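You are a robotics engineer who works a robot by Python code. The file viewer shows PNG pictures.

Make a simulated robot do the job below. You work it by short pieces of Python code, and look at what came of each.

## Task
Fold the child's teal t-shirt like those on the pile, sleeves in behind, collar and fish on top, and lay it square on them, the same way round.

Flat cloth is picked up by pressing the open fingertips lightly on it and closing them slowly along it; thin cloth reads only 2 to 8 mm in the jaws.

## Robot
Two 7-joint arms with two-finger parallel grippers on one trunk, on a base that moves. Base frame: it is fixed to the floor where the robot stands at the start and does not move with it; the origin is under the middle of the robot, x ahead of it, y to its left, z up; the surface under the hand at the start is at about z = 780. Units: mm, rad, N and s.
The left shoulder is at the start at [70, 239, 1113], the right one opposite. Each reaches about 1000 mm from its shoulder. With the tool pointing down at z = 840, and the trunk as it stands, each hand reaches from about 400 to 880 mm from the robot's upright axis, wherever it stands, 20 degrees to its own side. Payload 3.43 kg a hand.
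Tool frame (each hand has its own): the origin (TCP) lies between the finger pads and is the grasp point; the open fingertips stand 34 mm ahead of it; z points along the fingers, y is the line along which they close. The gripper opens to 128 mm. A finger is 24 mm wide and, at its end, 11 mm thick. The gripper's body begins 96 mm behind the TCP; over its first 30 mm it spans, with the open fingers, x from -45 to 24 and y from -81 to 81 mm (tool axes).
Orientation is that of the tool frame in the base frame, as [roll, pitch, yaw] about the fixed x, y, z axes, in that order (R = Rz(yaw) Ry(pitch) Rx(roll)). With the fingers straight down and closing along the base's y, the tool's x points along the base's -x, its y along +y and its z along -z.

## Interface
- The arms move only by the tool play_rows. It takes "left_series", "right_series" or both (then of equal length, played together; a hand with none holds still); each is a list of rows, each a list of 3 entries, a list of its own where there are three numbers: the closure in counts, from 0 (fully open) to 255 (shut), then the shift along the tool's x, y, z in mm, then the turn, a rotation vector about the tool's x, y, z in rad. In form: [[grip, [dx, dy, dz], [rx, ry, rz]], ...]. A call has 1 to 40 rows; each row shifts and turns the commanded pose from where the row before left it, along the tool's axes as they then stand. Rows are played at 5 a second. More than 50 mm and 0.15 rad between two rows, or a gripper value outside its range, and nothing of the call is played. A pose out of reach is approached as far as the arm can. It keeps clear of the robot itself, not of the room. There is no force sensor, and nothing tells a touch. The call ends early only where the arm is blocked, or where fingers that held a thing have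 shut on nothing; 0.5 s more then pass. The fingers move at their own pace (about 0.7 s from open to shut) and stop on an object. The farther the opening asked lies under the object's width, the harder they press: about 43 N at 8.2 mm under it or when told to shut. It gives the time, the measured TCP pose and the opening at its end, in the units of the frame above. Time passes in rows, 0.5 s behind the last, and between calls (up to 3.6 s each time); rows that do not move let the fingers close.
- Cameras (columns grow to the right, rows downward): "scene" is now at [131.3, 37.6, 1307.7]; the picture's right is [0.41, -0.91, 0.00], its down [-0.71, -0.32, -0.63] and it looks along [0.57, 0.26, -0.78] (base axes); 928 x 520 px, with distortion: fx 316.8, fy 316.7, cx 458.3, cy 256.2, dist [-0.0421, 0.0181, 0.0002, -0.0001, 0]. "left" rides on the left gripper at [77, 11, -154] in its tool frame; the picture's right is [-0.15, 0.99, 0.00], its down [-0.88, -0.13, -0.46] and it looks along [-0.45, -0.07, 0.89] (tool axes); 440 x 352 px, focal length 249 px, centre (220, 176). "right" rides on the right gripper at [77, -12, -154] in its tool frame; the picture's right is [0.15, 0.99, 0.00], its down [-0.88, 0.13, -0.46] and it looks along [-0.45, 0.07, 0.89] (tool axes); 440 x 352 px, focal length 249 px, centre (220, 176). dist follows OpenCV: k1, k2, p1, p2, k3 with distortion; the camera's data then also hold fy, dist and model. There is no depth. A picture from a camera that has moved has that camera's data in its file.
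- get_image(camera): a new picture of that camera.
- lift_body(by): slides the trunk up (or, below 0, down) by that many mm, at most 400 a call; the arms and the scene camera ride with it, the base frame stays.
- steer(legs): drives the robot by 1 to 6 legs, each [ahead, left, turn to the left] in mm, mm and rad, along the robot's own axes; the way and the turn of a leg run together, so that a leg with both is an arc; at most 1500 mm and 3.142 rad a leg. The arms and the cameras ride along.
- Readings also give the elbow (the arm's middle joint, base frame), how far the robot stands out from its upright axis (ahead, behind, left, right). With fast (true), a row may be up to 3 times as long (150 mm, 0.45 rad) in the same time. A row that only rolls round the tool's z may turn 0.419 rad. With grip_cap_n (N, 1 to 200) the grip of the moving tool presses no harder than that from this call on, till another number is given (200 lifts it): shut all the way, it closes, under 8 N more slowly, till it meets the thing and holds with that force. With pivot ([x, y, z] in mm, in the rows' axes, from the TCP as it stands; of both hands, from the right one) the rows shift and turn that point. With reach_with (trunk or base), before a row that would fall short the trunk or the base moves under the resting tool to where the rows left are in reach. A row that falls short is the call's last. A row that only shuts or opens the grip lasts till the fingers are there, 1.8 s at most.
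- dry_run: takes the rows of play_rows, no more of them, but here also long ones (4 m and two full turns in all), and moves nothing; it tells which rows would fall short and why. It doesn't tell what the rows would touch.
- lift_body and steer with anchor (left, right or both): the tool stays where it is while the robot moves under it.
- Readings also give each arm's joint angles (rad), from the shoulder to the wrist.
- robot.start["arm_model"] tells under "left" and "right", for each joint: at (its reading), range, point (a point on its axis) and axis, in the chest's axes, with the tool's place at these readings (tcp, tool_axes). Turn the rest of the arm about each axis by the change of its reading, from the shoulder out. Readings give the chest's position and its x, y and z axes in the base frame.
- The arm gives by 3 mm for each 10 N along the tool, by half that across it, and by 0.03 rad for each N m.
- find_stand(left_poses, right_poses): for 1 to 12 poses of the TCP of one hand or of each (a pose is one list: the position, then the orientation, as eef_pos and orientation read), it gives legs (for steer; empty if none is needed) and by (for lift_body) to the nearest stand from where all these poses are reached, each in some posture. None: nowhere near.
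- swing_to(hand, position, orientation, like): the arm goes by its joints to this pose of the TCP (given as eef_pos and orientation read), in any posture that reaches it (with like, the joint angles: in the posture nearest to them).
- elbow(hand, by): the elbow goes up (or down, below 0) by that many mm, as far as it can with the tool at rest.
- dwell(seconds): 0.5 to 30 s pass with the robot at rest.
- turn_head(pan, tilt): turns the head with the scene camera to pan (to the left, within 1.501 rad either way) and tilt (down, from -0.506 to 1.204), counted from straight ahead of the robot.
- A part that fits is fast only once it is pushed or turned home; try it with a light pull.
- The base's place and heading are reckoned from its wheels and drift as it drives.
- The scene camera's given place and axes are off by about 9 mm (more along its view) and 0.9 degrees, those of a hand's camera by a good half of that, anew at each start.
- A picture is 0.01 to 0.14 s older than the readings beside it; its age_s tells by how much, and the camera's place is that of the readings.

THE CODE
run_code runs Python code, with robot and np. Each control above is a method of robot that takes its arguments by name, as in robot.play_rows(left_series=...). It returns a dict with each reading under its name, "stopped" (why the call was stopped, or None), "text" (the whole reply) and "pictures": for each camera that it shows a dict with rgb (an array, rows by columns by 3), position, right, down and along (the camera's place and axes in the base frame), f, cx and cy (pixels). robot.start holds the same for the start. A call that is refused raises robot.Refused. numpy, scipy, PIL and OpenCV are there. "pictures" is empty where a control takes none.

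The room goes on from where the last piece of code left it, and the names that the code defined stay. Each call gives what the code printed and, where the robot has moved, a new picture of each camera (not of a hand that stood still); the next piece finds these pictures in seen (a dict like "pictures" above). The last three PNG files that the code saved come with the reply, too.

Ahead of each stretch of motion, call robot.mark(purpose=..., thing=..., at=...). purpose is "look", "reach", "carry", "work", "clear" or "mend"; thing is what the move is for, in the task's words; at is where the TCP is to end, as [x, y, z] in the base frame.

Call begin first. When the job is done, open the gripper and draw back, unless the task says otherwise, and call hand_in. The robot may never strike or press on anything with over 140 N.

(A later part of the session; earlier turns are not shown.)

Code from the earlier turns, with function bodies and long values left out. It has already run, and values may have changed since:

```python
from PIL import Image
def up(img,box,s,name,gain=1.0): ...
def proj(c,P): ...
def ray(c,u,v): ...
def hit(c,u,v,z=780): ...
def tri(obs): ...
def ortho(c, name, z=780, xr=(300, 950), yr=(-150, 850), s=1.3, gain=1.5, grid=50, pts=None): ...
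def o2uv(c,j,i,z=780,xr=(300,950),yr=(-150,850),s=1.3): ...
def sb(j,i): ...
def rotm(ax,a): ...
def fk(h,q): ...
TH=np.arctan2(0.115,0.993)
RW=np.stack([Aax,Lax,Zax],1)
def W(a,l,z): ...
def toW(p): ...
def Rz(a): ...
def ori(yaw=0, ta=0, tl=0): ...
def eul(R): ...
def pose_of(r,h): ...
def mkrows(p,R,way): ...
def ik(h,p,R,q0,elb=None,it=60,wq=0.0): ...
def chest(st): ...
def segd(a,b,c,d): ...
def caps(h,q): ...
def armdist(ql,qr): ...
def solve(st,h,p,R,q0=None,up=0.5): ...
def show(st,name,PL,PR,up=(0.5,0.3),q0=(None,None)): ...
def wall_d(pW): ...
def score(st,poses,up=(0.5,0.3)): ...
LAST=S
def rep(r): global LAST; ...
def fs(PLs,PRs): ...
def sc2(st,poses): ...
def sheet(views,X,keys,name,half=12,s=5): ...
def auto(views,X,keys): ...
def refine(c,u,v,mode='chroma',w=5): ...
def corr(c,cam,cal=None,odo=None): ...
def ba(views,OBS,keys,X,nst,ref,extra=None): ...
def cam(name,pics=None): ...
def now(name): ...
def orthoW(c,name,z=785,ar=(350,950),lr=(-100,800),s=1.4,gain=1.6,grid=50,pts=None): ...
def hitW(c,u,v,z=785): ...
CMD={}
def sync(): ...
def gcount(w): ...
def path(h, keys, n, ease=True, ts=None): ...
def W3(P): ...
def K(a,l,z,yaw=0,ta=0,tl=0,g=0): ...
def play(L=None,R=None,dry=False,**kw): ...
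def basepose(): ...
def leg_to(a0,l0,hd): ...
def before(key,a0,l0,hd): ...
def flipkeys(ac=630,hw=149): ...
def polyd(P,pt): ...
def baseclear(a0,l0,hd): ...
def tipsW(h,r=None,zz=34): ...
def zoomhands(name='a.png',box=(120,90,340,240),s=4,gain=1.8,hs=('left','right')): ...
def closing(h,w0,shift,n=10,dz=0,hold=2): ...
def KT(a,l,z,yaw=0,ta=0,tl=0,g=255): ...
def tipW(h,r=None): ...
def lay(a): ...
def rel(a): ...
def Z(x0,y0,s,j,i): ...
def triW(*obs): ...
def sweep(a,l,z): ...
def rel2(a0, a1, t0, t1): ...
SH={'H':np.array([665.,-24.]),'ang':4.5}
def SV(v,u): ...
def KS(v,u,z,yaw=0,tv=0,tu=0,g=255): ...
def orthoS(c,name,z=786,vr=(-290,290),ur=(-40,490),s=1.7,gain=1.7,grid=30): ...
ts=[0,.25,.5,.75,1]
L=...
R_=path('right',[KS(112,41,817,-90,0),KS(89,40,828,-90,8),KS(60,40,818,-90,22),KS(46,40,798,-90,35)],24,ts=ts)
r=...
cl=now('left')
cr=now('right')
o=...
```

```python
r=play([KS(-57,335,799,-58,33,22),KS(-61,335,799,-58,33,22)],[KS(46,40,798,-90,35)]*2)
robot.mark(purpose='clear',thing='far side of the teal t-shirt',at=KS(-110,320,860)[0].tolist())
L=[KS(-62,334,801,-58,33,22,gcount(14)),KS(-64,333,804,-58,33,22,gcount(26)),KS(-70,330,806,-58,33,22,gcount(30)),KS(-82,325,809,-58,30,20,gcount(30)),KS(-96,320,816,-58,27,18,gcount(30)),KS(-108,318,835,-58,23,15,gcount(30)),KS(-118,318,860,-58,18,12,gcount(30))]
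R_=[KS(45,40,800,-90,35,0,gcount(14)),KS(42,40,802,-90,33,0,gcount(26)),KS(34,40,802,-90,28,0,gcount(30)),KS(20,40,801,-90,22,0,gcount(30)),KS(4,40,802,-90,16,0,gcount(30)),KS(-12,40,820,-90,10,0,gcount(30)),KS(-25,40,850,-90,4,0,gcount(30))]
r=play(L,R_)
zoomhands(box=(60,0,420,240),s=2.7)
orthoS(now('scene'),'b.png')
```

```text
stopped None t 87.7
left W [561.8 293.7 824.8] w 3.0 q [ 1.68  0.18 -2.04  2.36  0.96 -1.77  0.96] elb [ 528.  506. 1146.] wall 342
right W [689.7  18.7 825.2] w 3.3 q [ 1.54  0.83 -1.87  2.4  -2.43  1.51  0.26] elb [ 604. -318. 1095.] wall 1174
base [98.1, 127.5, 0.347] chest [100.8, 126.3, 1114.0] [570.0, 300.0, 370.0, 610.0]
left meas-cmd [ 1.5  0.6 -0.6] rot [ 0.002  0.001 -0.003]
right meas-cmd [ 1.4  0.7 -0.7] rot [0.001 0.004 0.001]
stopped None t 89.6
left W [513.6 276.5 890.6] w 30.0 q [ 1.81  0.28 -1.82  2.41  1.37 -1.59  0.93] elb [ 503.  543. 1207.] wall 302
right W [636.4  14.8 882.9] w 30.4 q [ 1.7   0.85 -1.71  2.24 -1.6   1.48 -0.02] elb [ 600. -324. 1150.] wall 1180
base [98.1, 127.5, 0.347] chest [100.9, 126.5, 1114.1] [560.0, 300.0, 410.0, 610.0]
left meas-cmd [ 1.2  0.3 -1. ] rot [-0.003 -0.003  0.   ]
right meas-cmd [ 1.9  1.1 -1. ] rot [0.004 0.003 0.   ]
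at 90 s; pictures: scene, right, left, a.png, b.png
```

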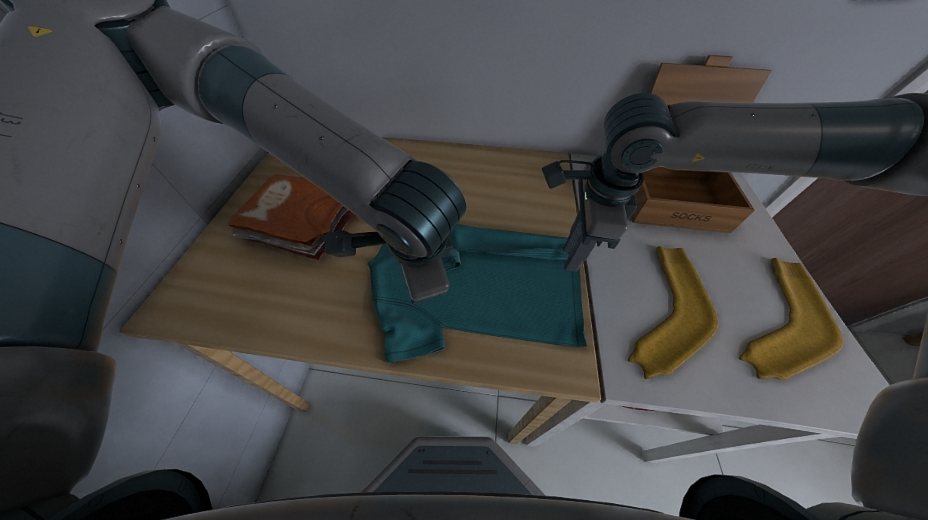

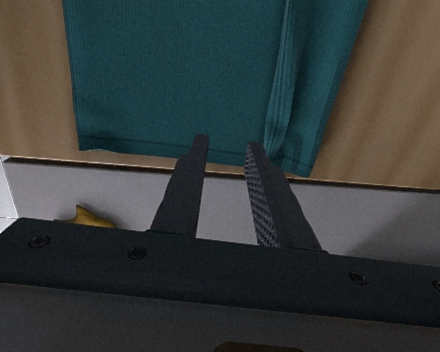

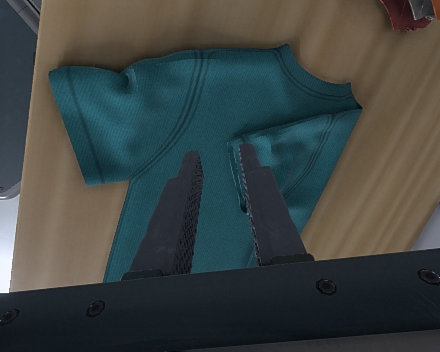

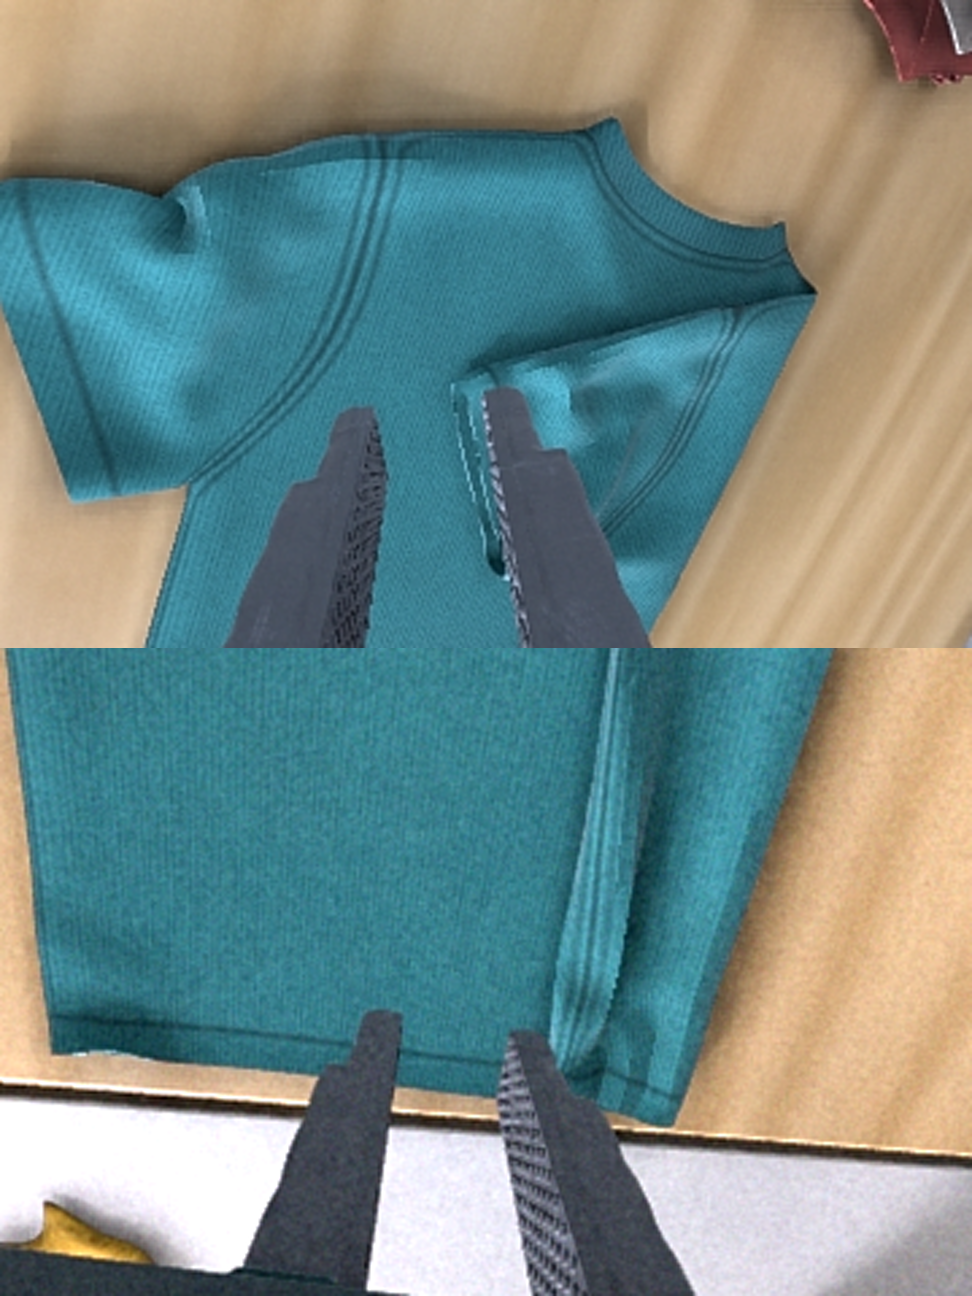

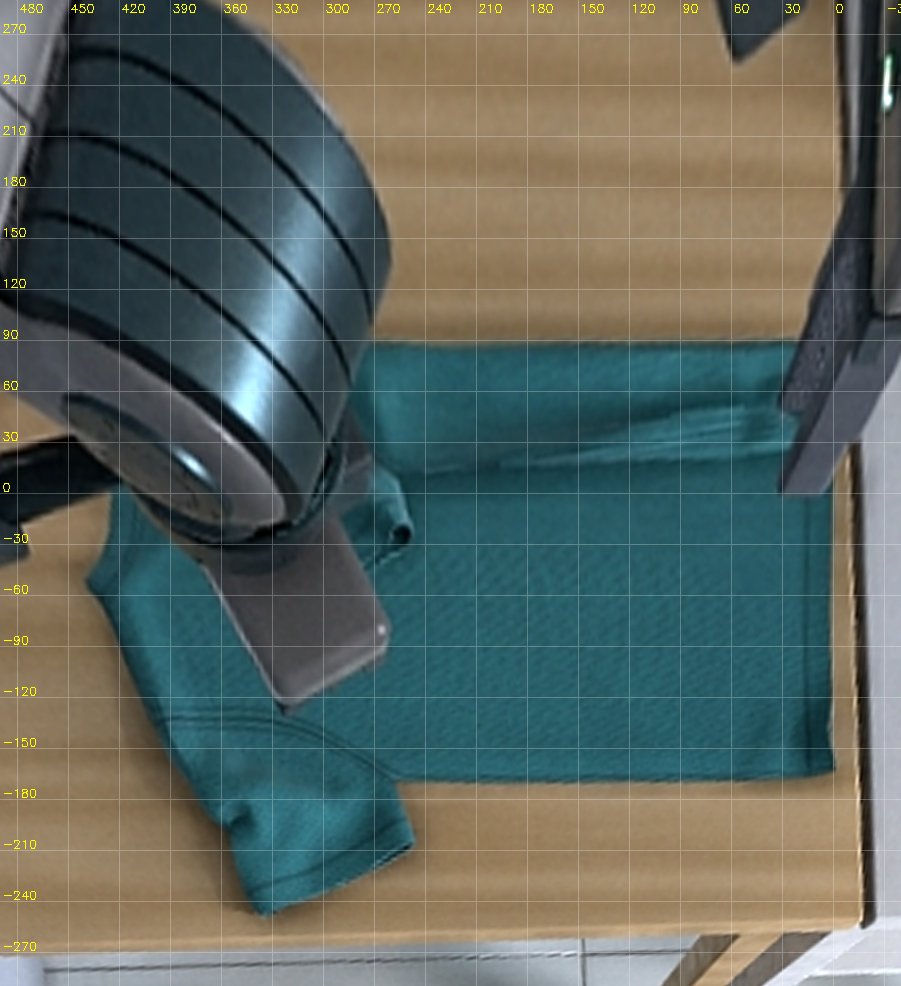

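```python
def stand():
    p,th=basepose();w=toW(p);return (w[0],w[1],np.degrees(th-TH),LAST['chest position'][2]-1113)
def evalk(st,kl,kr,up=(0.4,0.25),tag=''):
    ql,e1,r1,el=solve(st,'left',kl[0],kl[1],np.array(LAST['left_joint angles']),up[0]);qr,e2,r2,er=solve(st,'right',kr[0],kr[1],np.array(LAST['right_joint angles']),up[1])
    print(f'{tag:7s} L {e1:.0f} {ql.round(2)} elb {el.round()} wall {wall_d(el):.0f} | R {e2:.0f} {qr.round(2)} elb {er.round()} | gap {armdist(ql,qr):.0f}')
    return ql,qr
for lift in(120,180):
    st=stand()[:3]+(lift,);print(st)
    evalk(st,KS(-234,323,780,-65),KS(-155,24,780,-90),tag='pick')
    evalk(st,KS(-89,336,917,-90,-10,14),KS(-89,24,830,-90,-8),tag='mid')
    evalk(st,KS(55,336,806,-118,-25,18),KS(-40,24,800,-90,-35),tag='end')
```

```text
(np.float64(112.11650568098472), np.float64(115.36788614638704), np.float64(13.275601337810597), 120)
pick    L 0 [ 1.61  0.25 -2.33  2.41  0.99 -1.06  1.  ] elb [ 516.  545. 1229.] wall 302 | R 0 [ 1.59  0.72 -2.32  2.43 -2.16  1.1   0.43] elb [ 626. -281. 1219.] | gap 155
mid     L 0 [ 1.9   0.19 -2.16  1.93  1.88 -1.25 -0.18] elb [ 510.  513. 1357.] wall 332 | R 0 [ 1.77  0.75 -2.28  2.21 -1.65  1.03 -0.03] elb [ 619. -291. 1277.] | gap 131
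end     L 0 [ 1.52 -0.09 -2.23  0.86  2.06 -1.58 -1.3 ] elb [ 552.  399. 1193.] wall 452 | R 0 [ 1.58  0.6  -2.21  1.57 -0.99  1.29 -0.72] elb [ 645. -232. 1218.] | gap 118
(np.float64(112.11650568098472), np.float64(115.36788614638704), np.float64(13.275601337810597), 180)
pick    L 0 [ 1.47  0.26 -2.36  2.3   0.88 -1.07  0.97] elb [ 510.  547. 1230.] wall 299 | R 0 [ 1.45  0.7  -2.33  2.32 -2.28  1.07  0.43] elb [ 624. -274. 1231.] | gap 155
mid     L 0 [ 1.8   0.17 -2.2   1.89  1.78 -1.2  -0.15] elb [ 524.  507. 1372.] wall 340 | R 0 [ 1.64  0.71 -2.3   2.13 -1.76  0.97 -0.  ] elb [ 627. -278. 1295.] | gap 131
end     L 0 [ 1.4  -0.14 -2.26  0.69  2.03 -1.55 -1.37] elb [ 546.  376. 1202.] wall 474 | R 0 [ 1.47  0.56 -2.21  1.46 -1.02  1.25 -0.77] elb [ 646. -216. 1237.] | gap 118
at 90 s; pictures: none, as the robot has not moved
```

```python
robot.mark(purpose='reach',thing='near sleeve and near hem corner of the teal t-shirt',at=KS(-234,323,780,-65)[0].tolist())
r=robot.lift_body(by=150);rep(r);sync()
Pup={k:now(k) for k in('scene','left','right')}
gl=gcount(36);gr=gcount(36)
L=path('left',[KS(-234,323,835,-65,0,0,gl)],11);R_=path('right',[KS(-156,24,835,-90,0,0,gr)],11)
r=play(L,R_,dry=True)
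if 'every row' in r['text']:
    r=play(L,R_)
    cs=now('scene');cl=now('left');cr=now('right')
    o=[orthoS(cl,None,z=786,vr=(-290,-110),ur=(220,420),s=3.3,gain=1.8,grid=20),orthoS(cr,None,z=786,vr=(-220,-40),ur=(-40,160),s=3.3,gain=2.5,grid=20)]
    Image.fromarray(np.hstack(o)).save('a.png')
    orthoS(Pup['scene'],'b.png')
    o=[orthoS(Pup['left'],None,z=788,vr=(-280,150),ur=(170,490),s=2,gain=1.8),orthoS(Pup['right'],None,z=788,vr=(-280,150),ur=(-40,280),s=2,gain=2.5)]
    Image.fromarray(np.hstack(o)).save('c.png')
```

```text
stopped None t 92.2
left W [ 514.4  277.4 1040. ] w 30.0 q [ 1.82  0.28 -1.82  2.41  1.37 -1.58  0.93] elb [ 502.  543. 1359.] wall 302
right W [ 636.5   15.3 1032.4] w 30.4 q [ 1.71  0.84 -1.72  2.24 -1.6   1.47 -0.02] elb [ 600. -323. 1301.] wall 1179
base [98.1, 127.5, 0.347] chest [101.5, 126.7, 1263.0] [560.0, 300.0, 410.0, 610.0]
left_series max step 24.1 0.046
right_series max step 25.0 0.008
every row is in reach
stopped None t 95.0
left W [405.1 279.4 870. ] w 36.0 q [ 1.43  0.42 -2.02  2.45  1.08 -1.36  0.83] elb [ 476.  598. 1192.] wall 244
right W [507.4 -12.4 869.3] w 36.3 q [ 1.36  0.85 -1.93  2.47 -2.08  1.38  0.29] elb [ 592. -327. 1189.] wall 1182
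base [98.1, 127.5, 0.347] chest [100.8, 126.8, 1263.8] [560.0, 300.0, 470.0, 620.0]
left meas-cmd [-1.2 -0.2  1. ] rot [0.001 0.005 0.002]
right meas-cmd [-0.2 -0.   0.3] rot [-0.004 -0.004 -0.001]
at 95 s; pictures: scene, right, left, a.png, b.png, c.png
```

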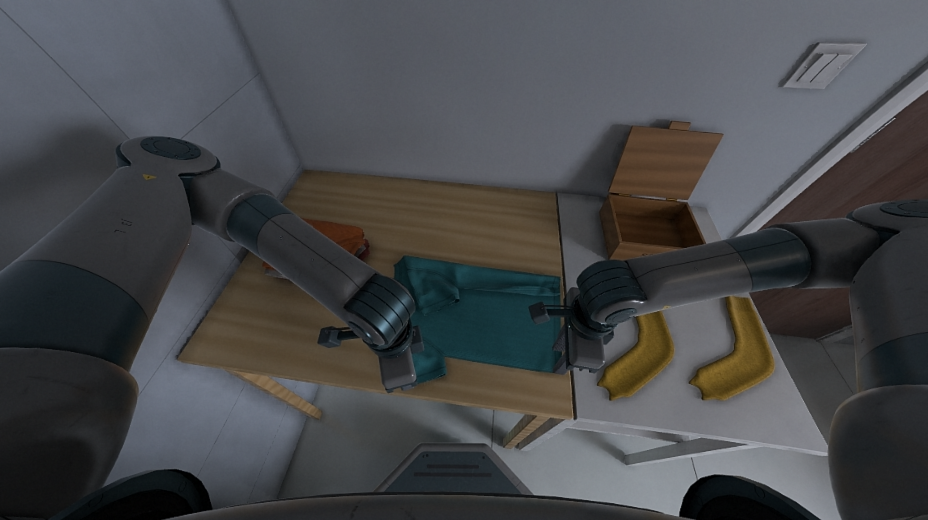

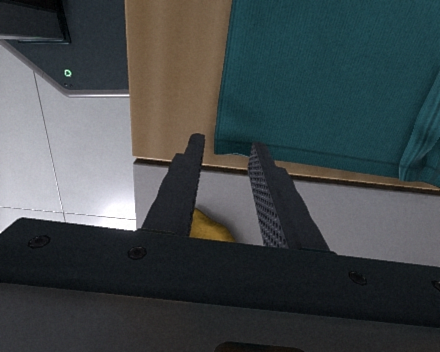

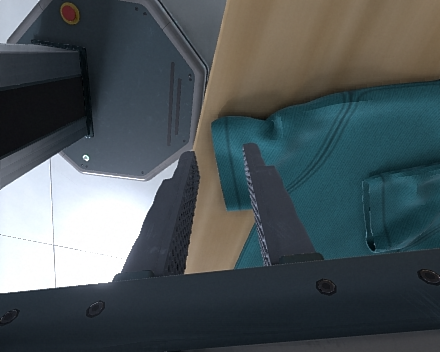

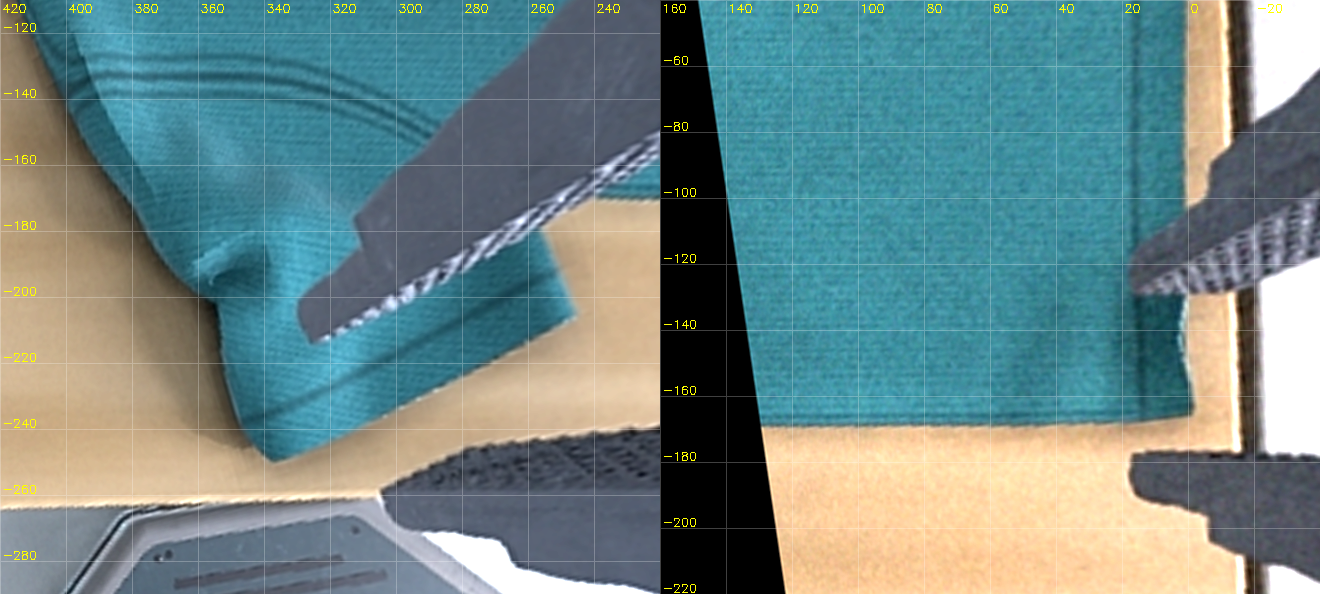

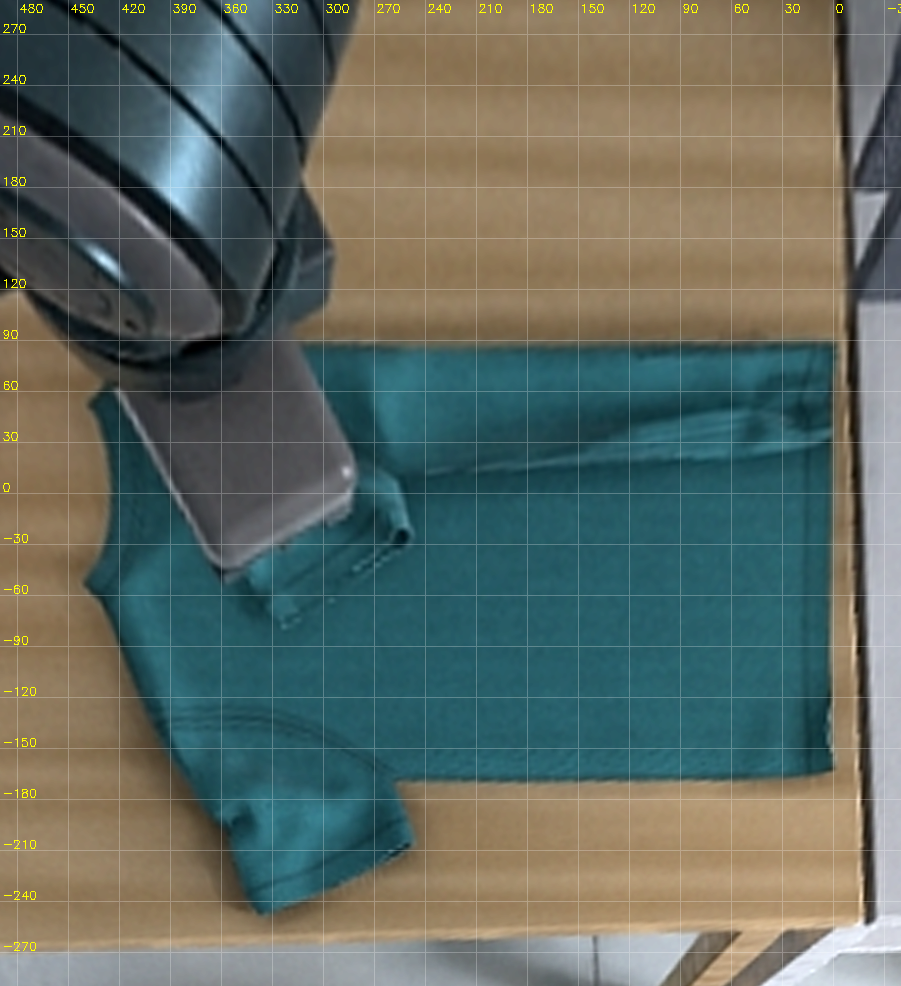

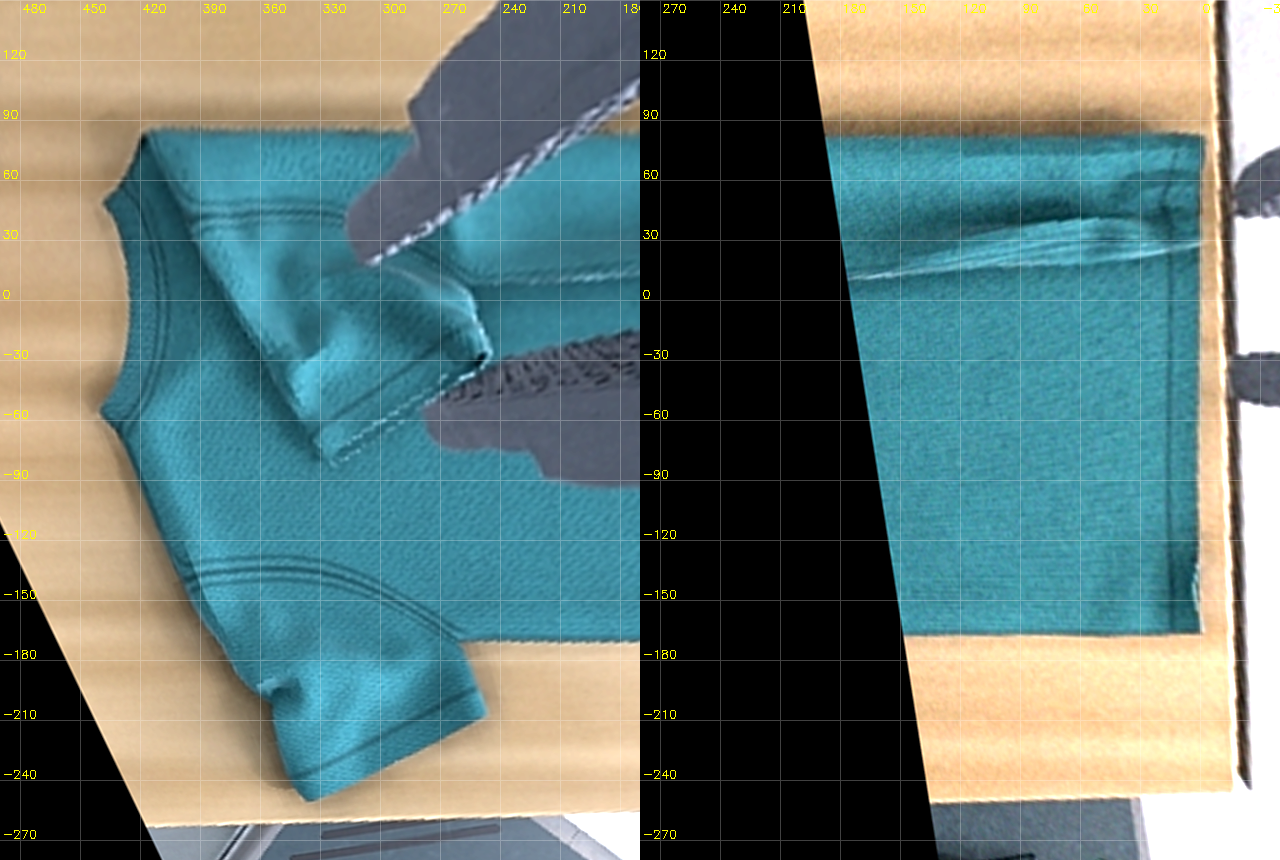

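```python
L=path('left',[KS(-235,327,779,-65,0,0,gl)],6);R_=path('right',[KS(-159,22,779,-90,0,0,gr)],6)
r=play(L,R_)
zoomhands('a.png',box=(140,70,300,200),s=5,gain=2)
if min(r[h+'_eef_pos'][2]-CMD[h][0][2] for h in('left','right'))>1.2:
    r=play(closing('left',36,(11,6),n=6),closing('right',36,(13,1),n=6))
    zoomhands('b.png',box=(140,70,300,200),s=5,gain=2)
```

```text
stopped None t 96.7
left W [403.4 283.7 816. ] w 36.0 q [ 1.34  0.43 -2.1   2.37  0.96 -1.32  0.8 ] elb [ 465.  599. 1155.] wall 241
right W [504.9 -15.  816.1] w 36.3 q [ 1.25  0.83 -1.97  2.39 -2.21  1.33  0.27] elb [ 584. -325. 1155.] wall 1179
base [98.1, 127.5, 0.347] chest [99.8, 126.7, 1263.9] [550.0, 300.0, 470.0, 620.0]
left meas-cmd [-1.7  0.1  3. ] rot [0.001 0.002 0.002]
right meas-cmd [ 0.2 -0.4  3.1] rot [-0.003 -0.009  0.   ]
stopped None t 98.4
left W [413.5 289.6 816. ] w 2.6 q [ 1.35  0.44 -2.1   2.35  0.97 -1.3   0.76] elb [ 463.  606. 1161.] wall 235
right W [517.2 -13.5 816.4] w 2.3 q [ 1.26  0.84 -1.96  2.36 -2.17  1.31  0.22] elb [ 584. -327. 1159.] wall 1181
base [98.1, 127.5, 0.347] chest [99.3, 126.6, 1263.6] [540.0, 300.0, 480.0, 620.0]
left meas-cmd [-2.6  0.   3. ] rot [-0.001  0.004  0.   ]
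right meas-cmd [-0.6  0.1  3.4] rot [-0.     0.002  0.001]
at 99 s; pictures: scene, right, left, a.png, b.png
```

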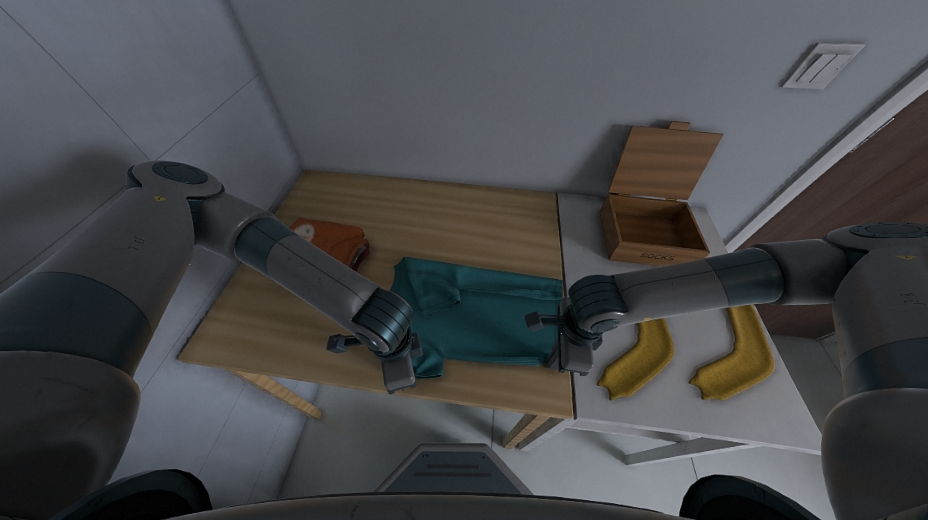

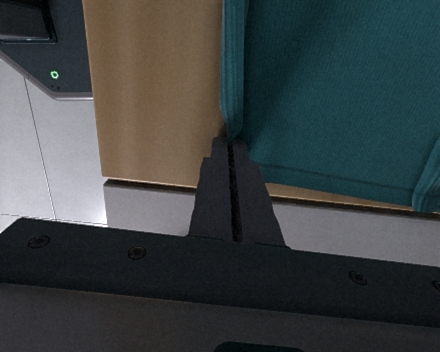

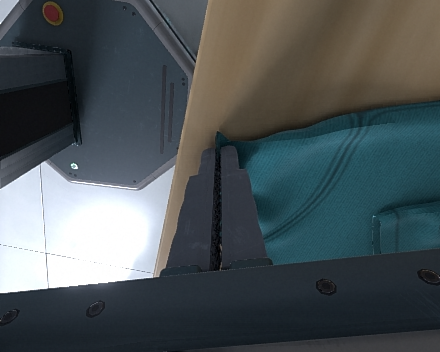

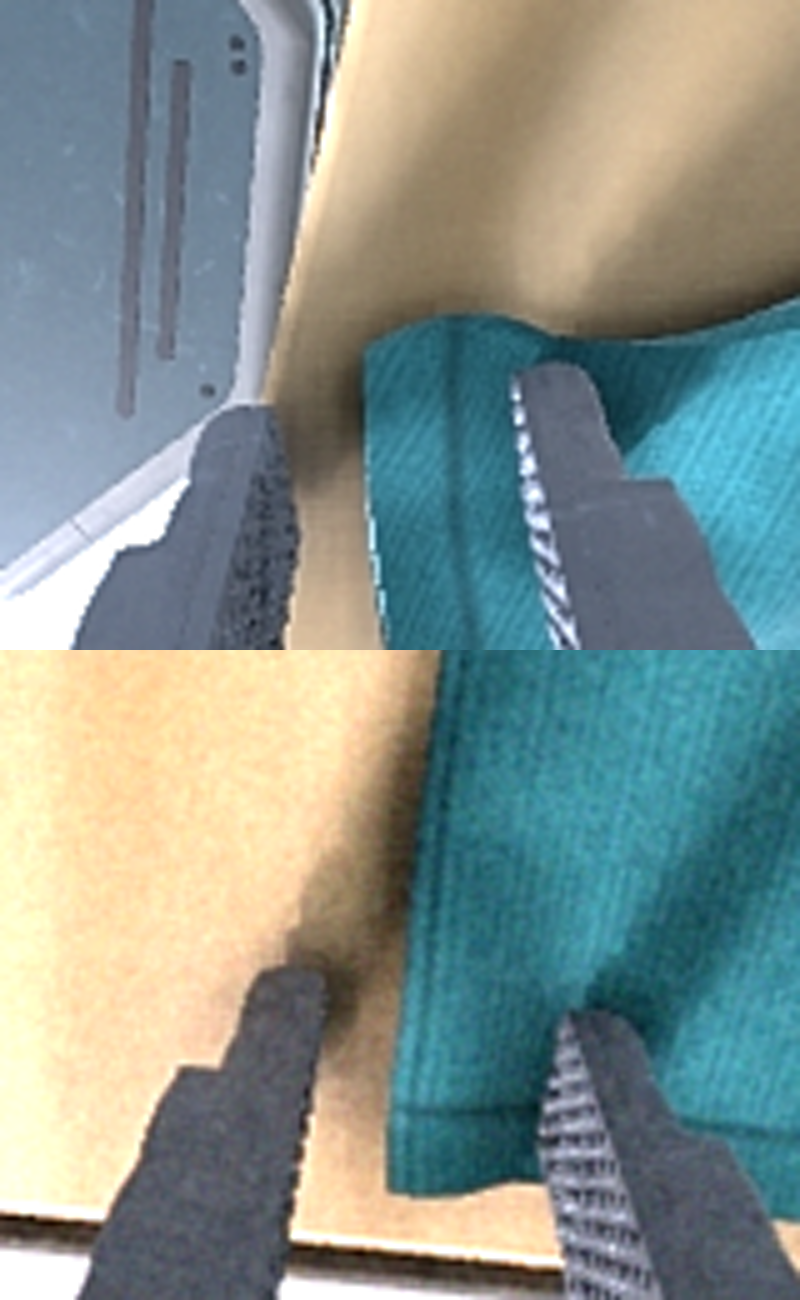

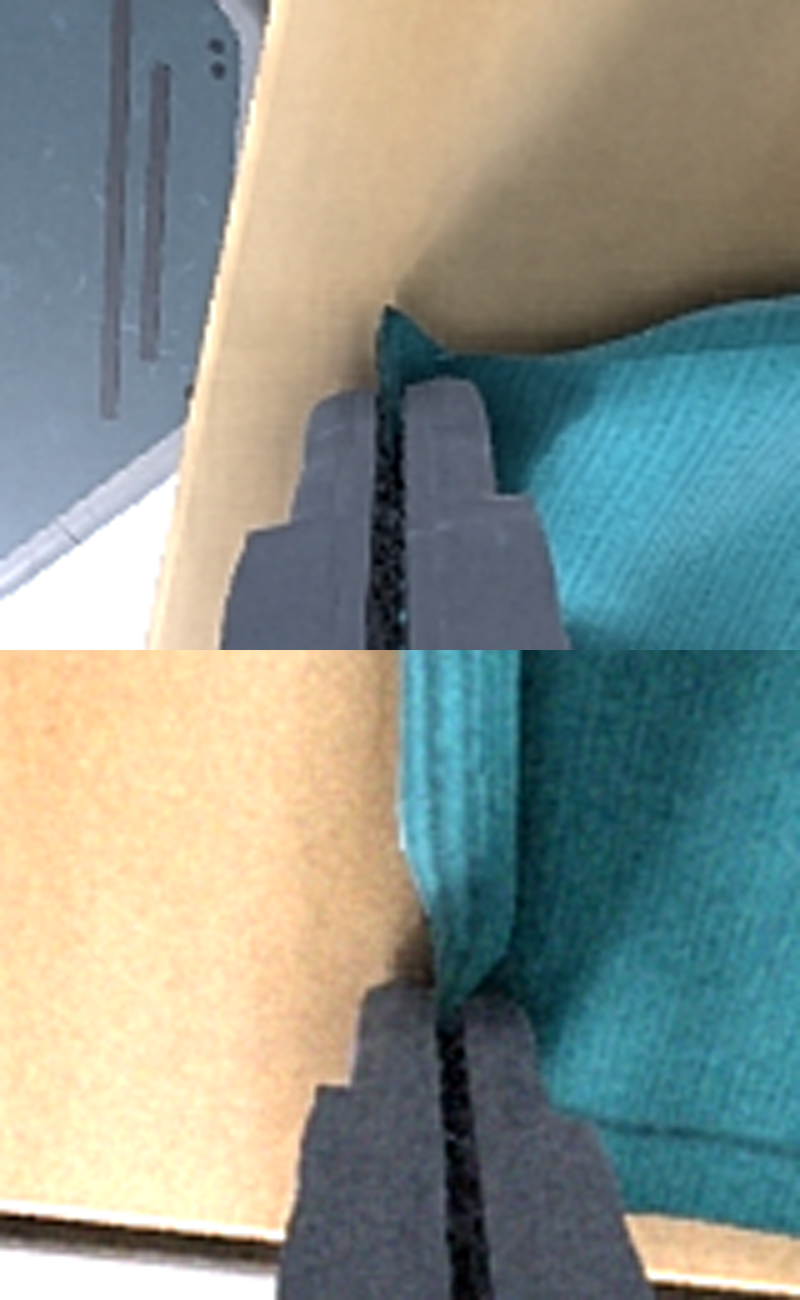

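```python
cs=now('scene');cl=now('left');cr=now('right')
orthoS(cs,'a.png',z=787,vr=(-280,130),s=2.4)
o=[orthoS(cl,None,z=787,vr=(-280,110),ur=(220,490),s=2.2,gain=1.8),orthoS(cr,None,z=787,vr=(-280,110),ur=(-40,230),s=2.2,gain=2.5)]
Image.fromarray(np.hstack(o)).save('b.png')
def toS(p):
    t=np.radians(SH['ang']);d=np.asarray(p)[:2]-SH['H'];return np.r_[d@[np.cos(t),np.sin(t)],d@[-np.sin(t),np.cos(t)],p[2]].round(1)
print(toS(tipW('left')),toS(tipW('right')))
```

```text
[-226.3  332.3  782. ] [-146.6   22.1  782.4]
at 99 s; pictures: a.png, b.png
```

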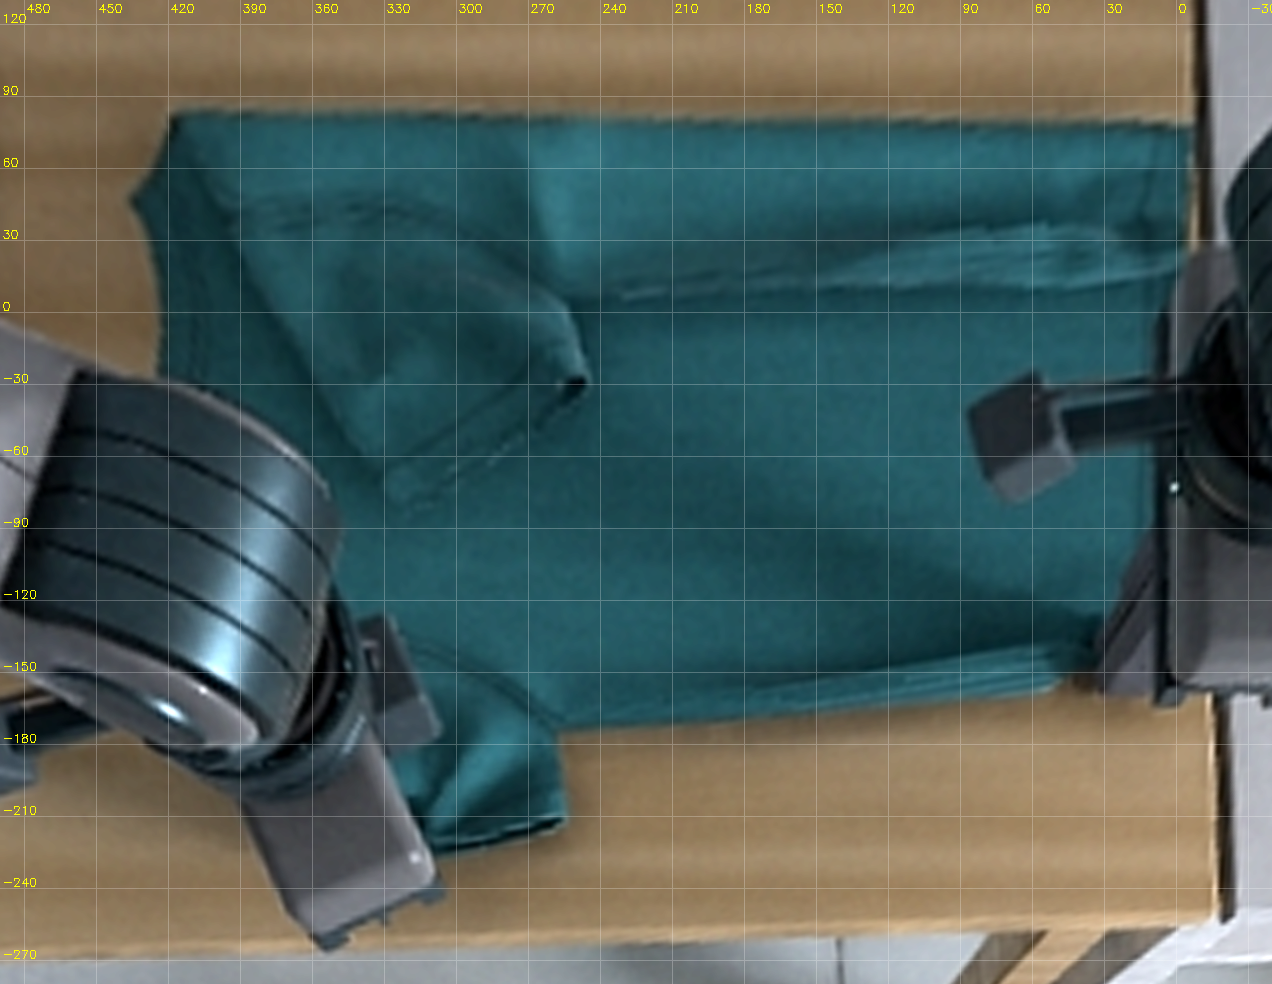

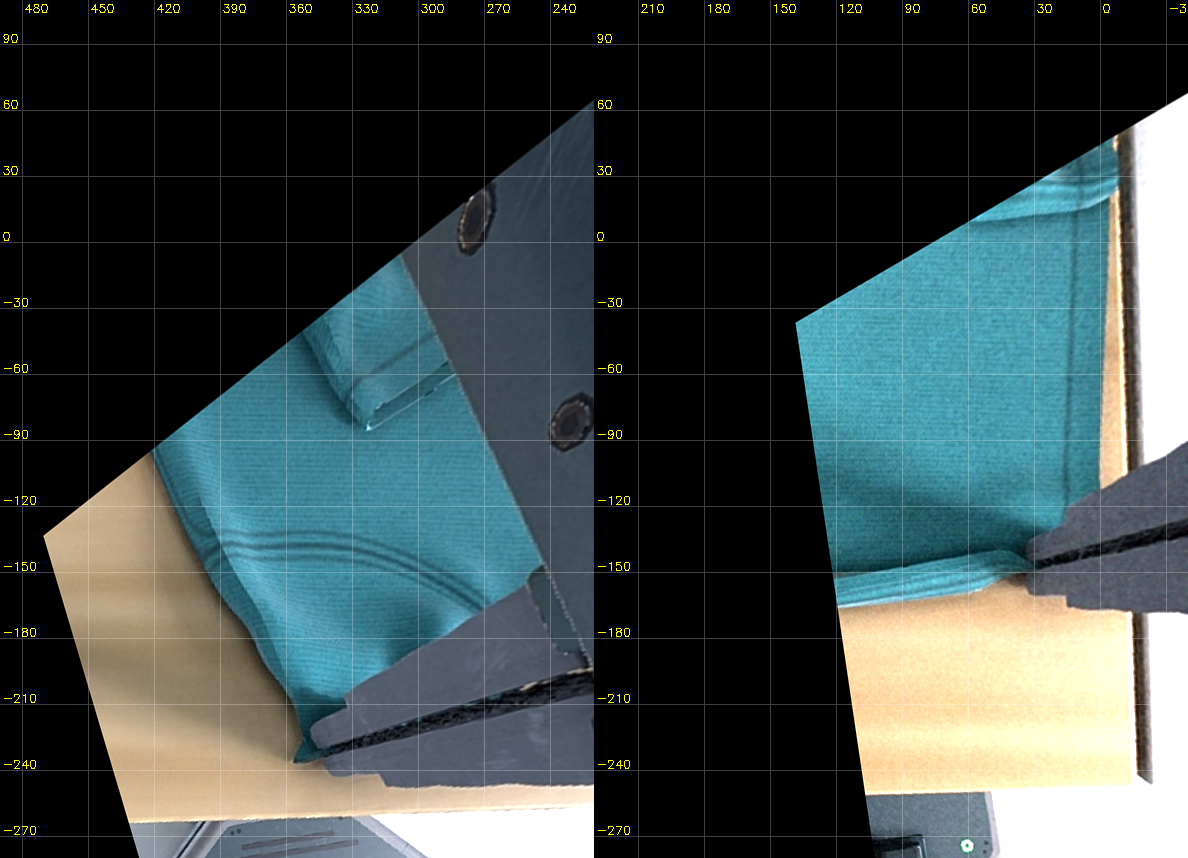

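```python
robot.mark(purpose='work',thing='fold the near side and sleeve in',at=KS(30,335,808,-90)[0].tolist())
L=path('left',[KS(-192,333,872,-74,-2,6),KS(-98,334,908,-90,-8,14),KS(-8,334,876,-108,-18,18),KS(30,333,810,-122,-26,18)],24,ts=ts)
R_=path('right',[KS(-133,22,814,-90,-2),KS(-101,21,826,-90,-10),KS(-74,20,816,-90,-24),KS(-62,19,798,-90,-38)],24,ts=ts)
r=play(L,R_,dry=True)
if 'every row' in r['text']:
    r=play(L,R_)
    cs=now('scene');cl=now('left');cr=now('right')
    orthoS(cs,'a.png',z=787,vr=(-200,130),s=2.4)
    o=[orthoS(cl,None,z=787,vr=(-160,130),ur=(220,490),s=2.4,gain=1.8),orthoS(cr,None,z=787,vr=(-160,130),ur=(-40,230),s=2.4,gain=2.5)]
    Image.fromarray(np.hstack(o)).save('b.png')
```

```text
left_series max step 25.2 0.077
right_series max step 9.3 0.053
every row is in reach
stopped None t 104.0
left W [682.8 301.7 839.3] w 2.3 q [ 1.4   0.   -1.97  0.97  1.79 -1.68 -1.25] elb [ 539.  431. 1180.] wall 418
right W [623.2  -9.2 825.3] w 2.3 q [ 1.31  0.68 -1.85  1.55 -1.2   1.48 -0.63] elb [ 619. -265. 1165.] wall 1123
base [98.1, 127.5, 0.347] chest [102.8, 126.8, 1263.9] [760.0, 300.0, 310.0, 570.0]
left meas-cmd [-1.5 -0.3  0.2] rot [ 0.002  0.003 -0.001]
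right meas-cmd [ 0.6 -0.9  0.5] rot [ 0.002  0.001 -0.002]
at 104 s; pictures: scene, right, left, a.png, b.png
```

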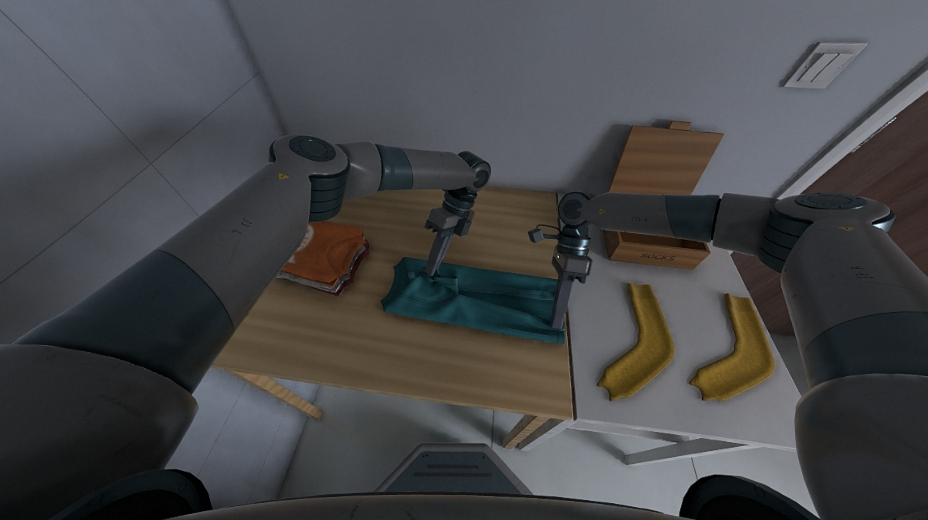

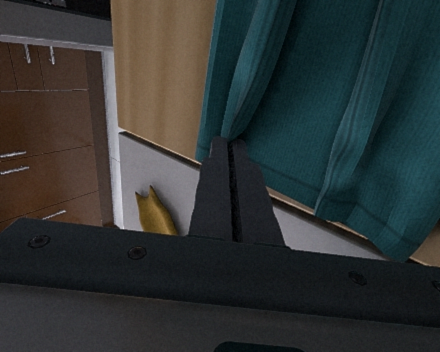

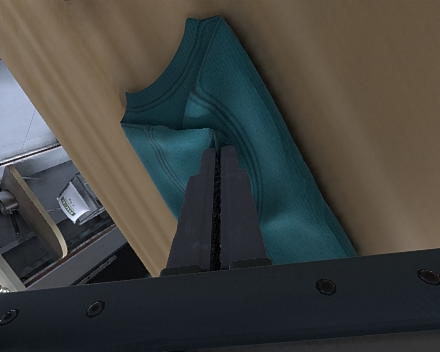

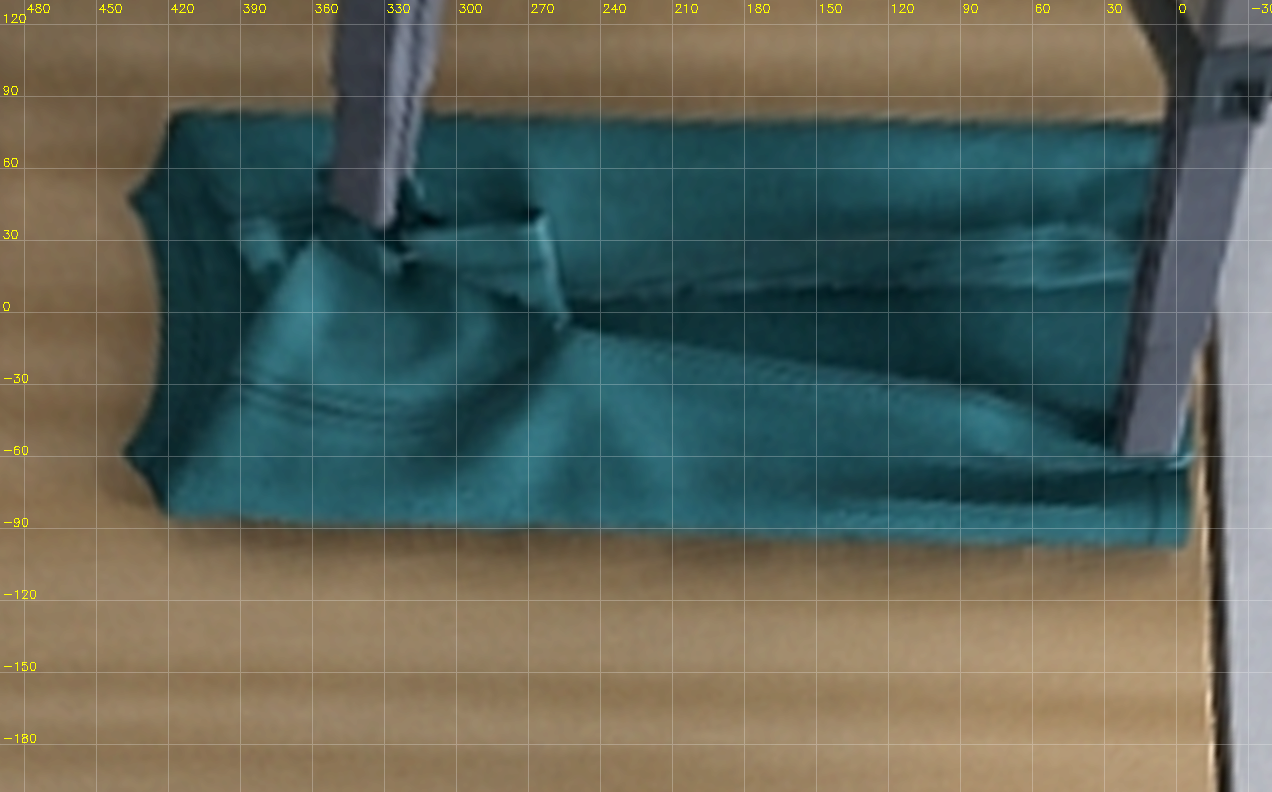

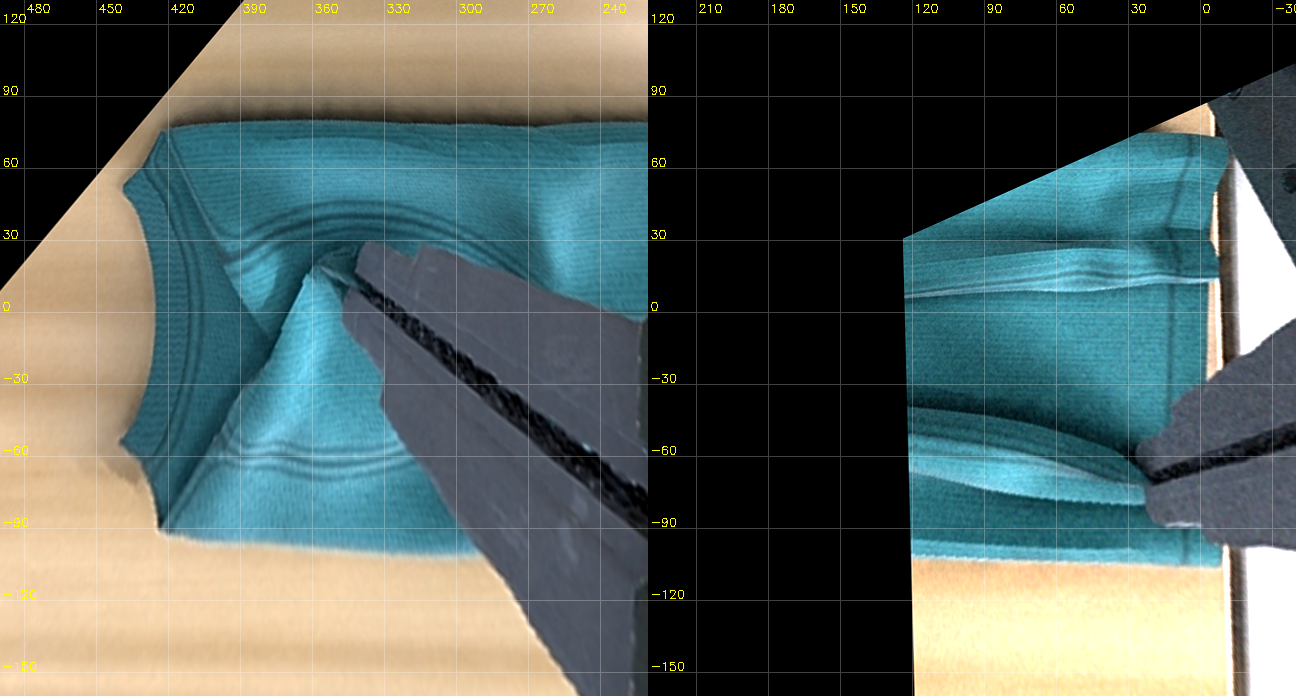

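```python
r=play([KS(25,332,809,-122,-28,18),KS(19,330,807,-122,-30,18),KS(14,328,805,-122,-32,18)],[KS(-62,19,798,-90,-38),KS(-63,19,797,-90,-40),KS(-63,19,796,-90,-42)])
cs=now('scene');cl=now('left');cr=now('right')
orthoS(cs,'a.png',z=788,vr=(-140,130),s=2.4)
o=[orthoS(cl,None,z=788,vr=(-160,130),ur=(220,490),s=2.4,gain=1.8),orthoS(cr,None,z=788,vr=(-160,130),ur=(-40,230),s=2.4,gain=2.5)]
Image.fromarray(np.hstack(o)).save('b.png')
```

```text
stopped None t 109.0
left W [670.6 295.7 832.5] w 2.3 q [ 1.36 -0.04 -1.96  0.86  1.84 -1.75 -1.3 ] elb [ 538.  414. 1162.] wall 435
right W [624.   -8.7 821.7] w 2.3 q [ 1.29  0.65 -1.85  1.48 -1.15  1.53 -0.68] elb [ 621. -254. 1156.] wall 1112
base [98.1, 127.5, 0.347] chest [102.6, 126.6, 1263.9] [770.0, 300.0, 300.0, 560.0]
left meas-cmd [-1.3 -0.9  0.1] rot [ 0.002  0.006 -0.007]
right meas-cmd [ 0.7 -0.5  0.4] rot [ 0.002 -0.    -0.002]
at 109 s; pictures: scene, right, left, a.png, b.png
```

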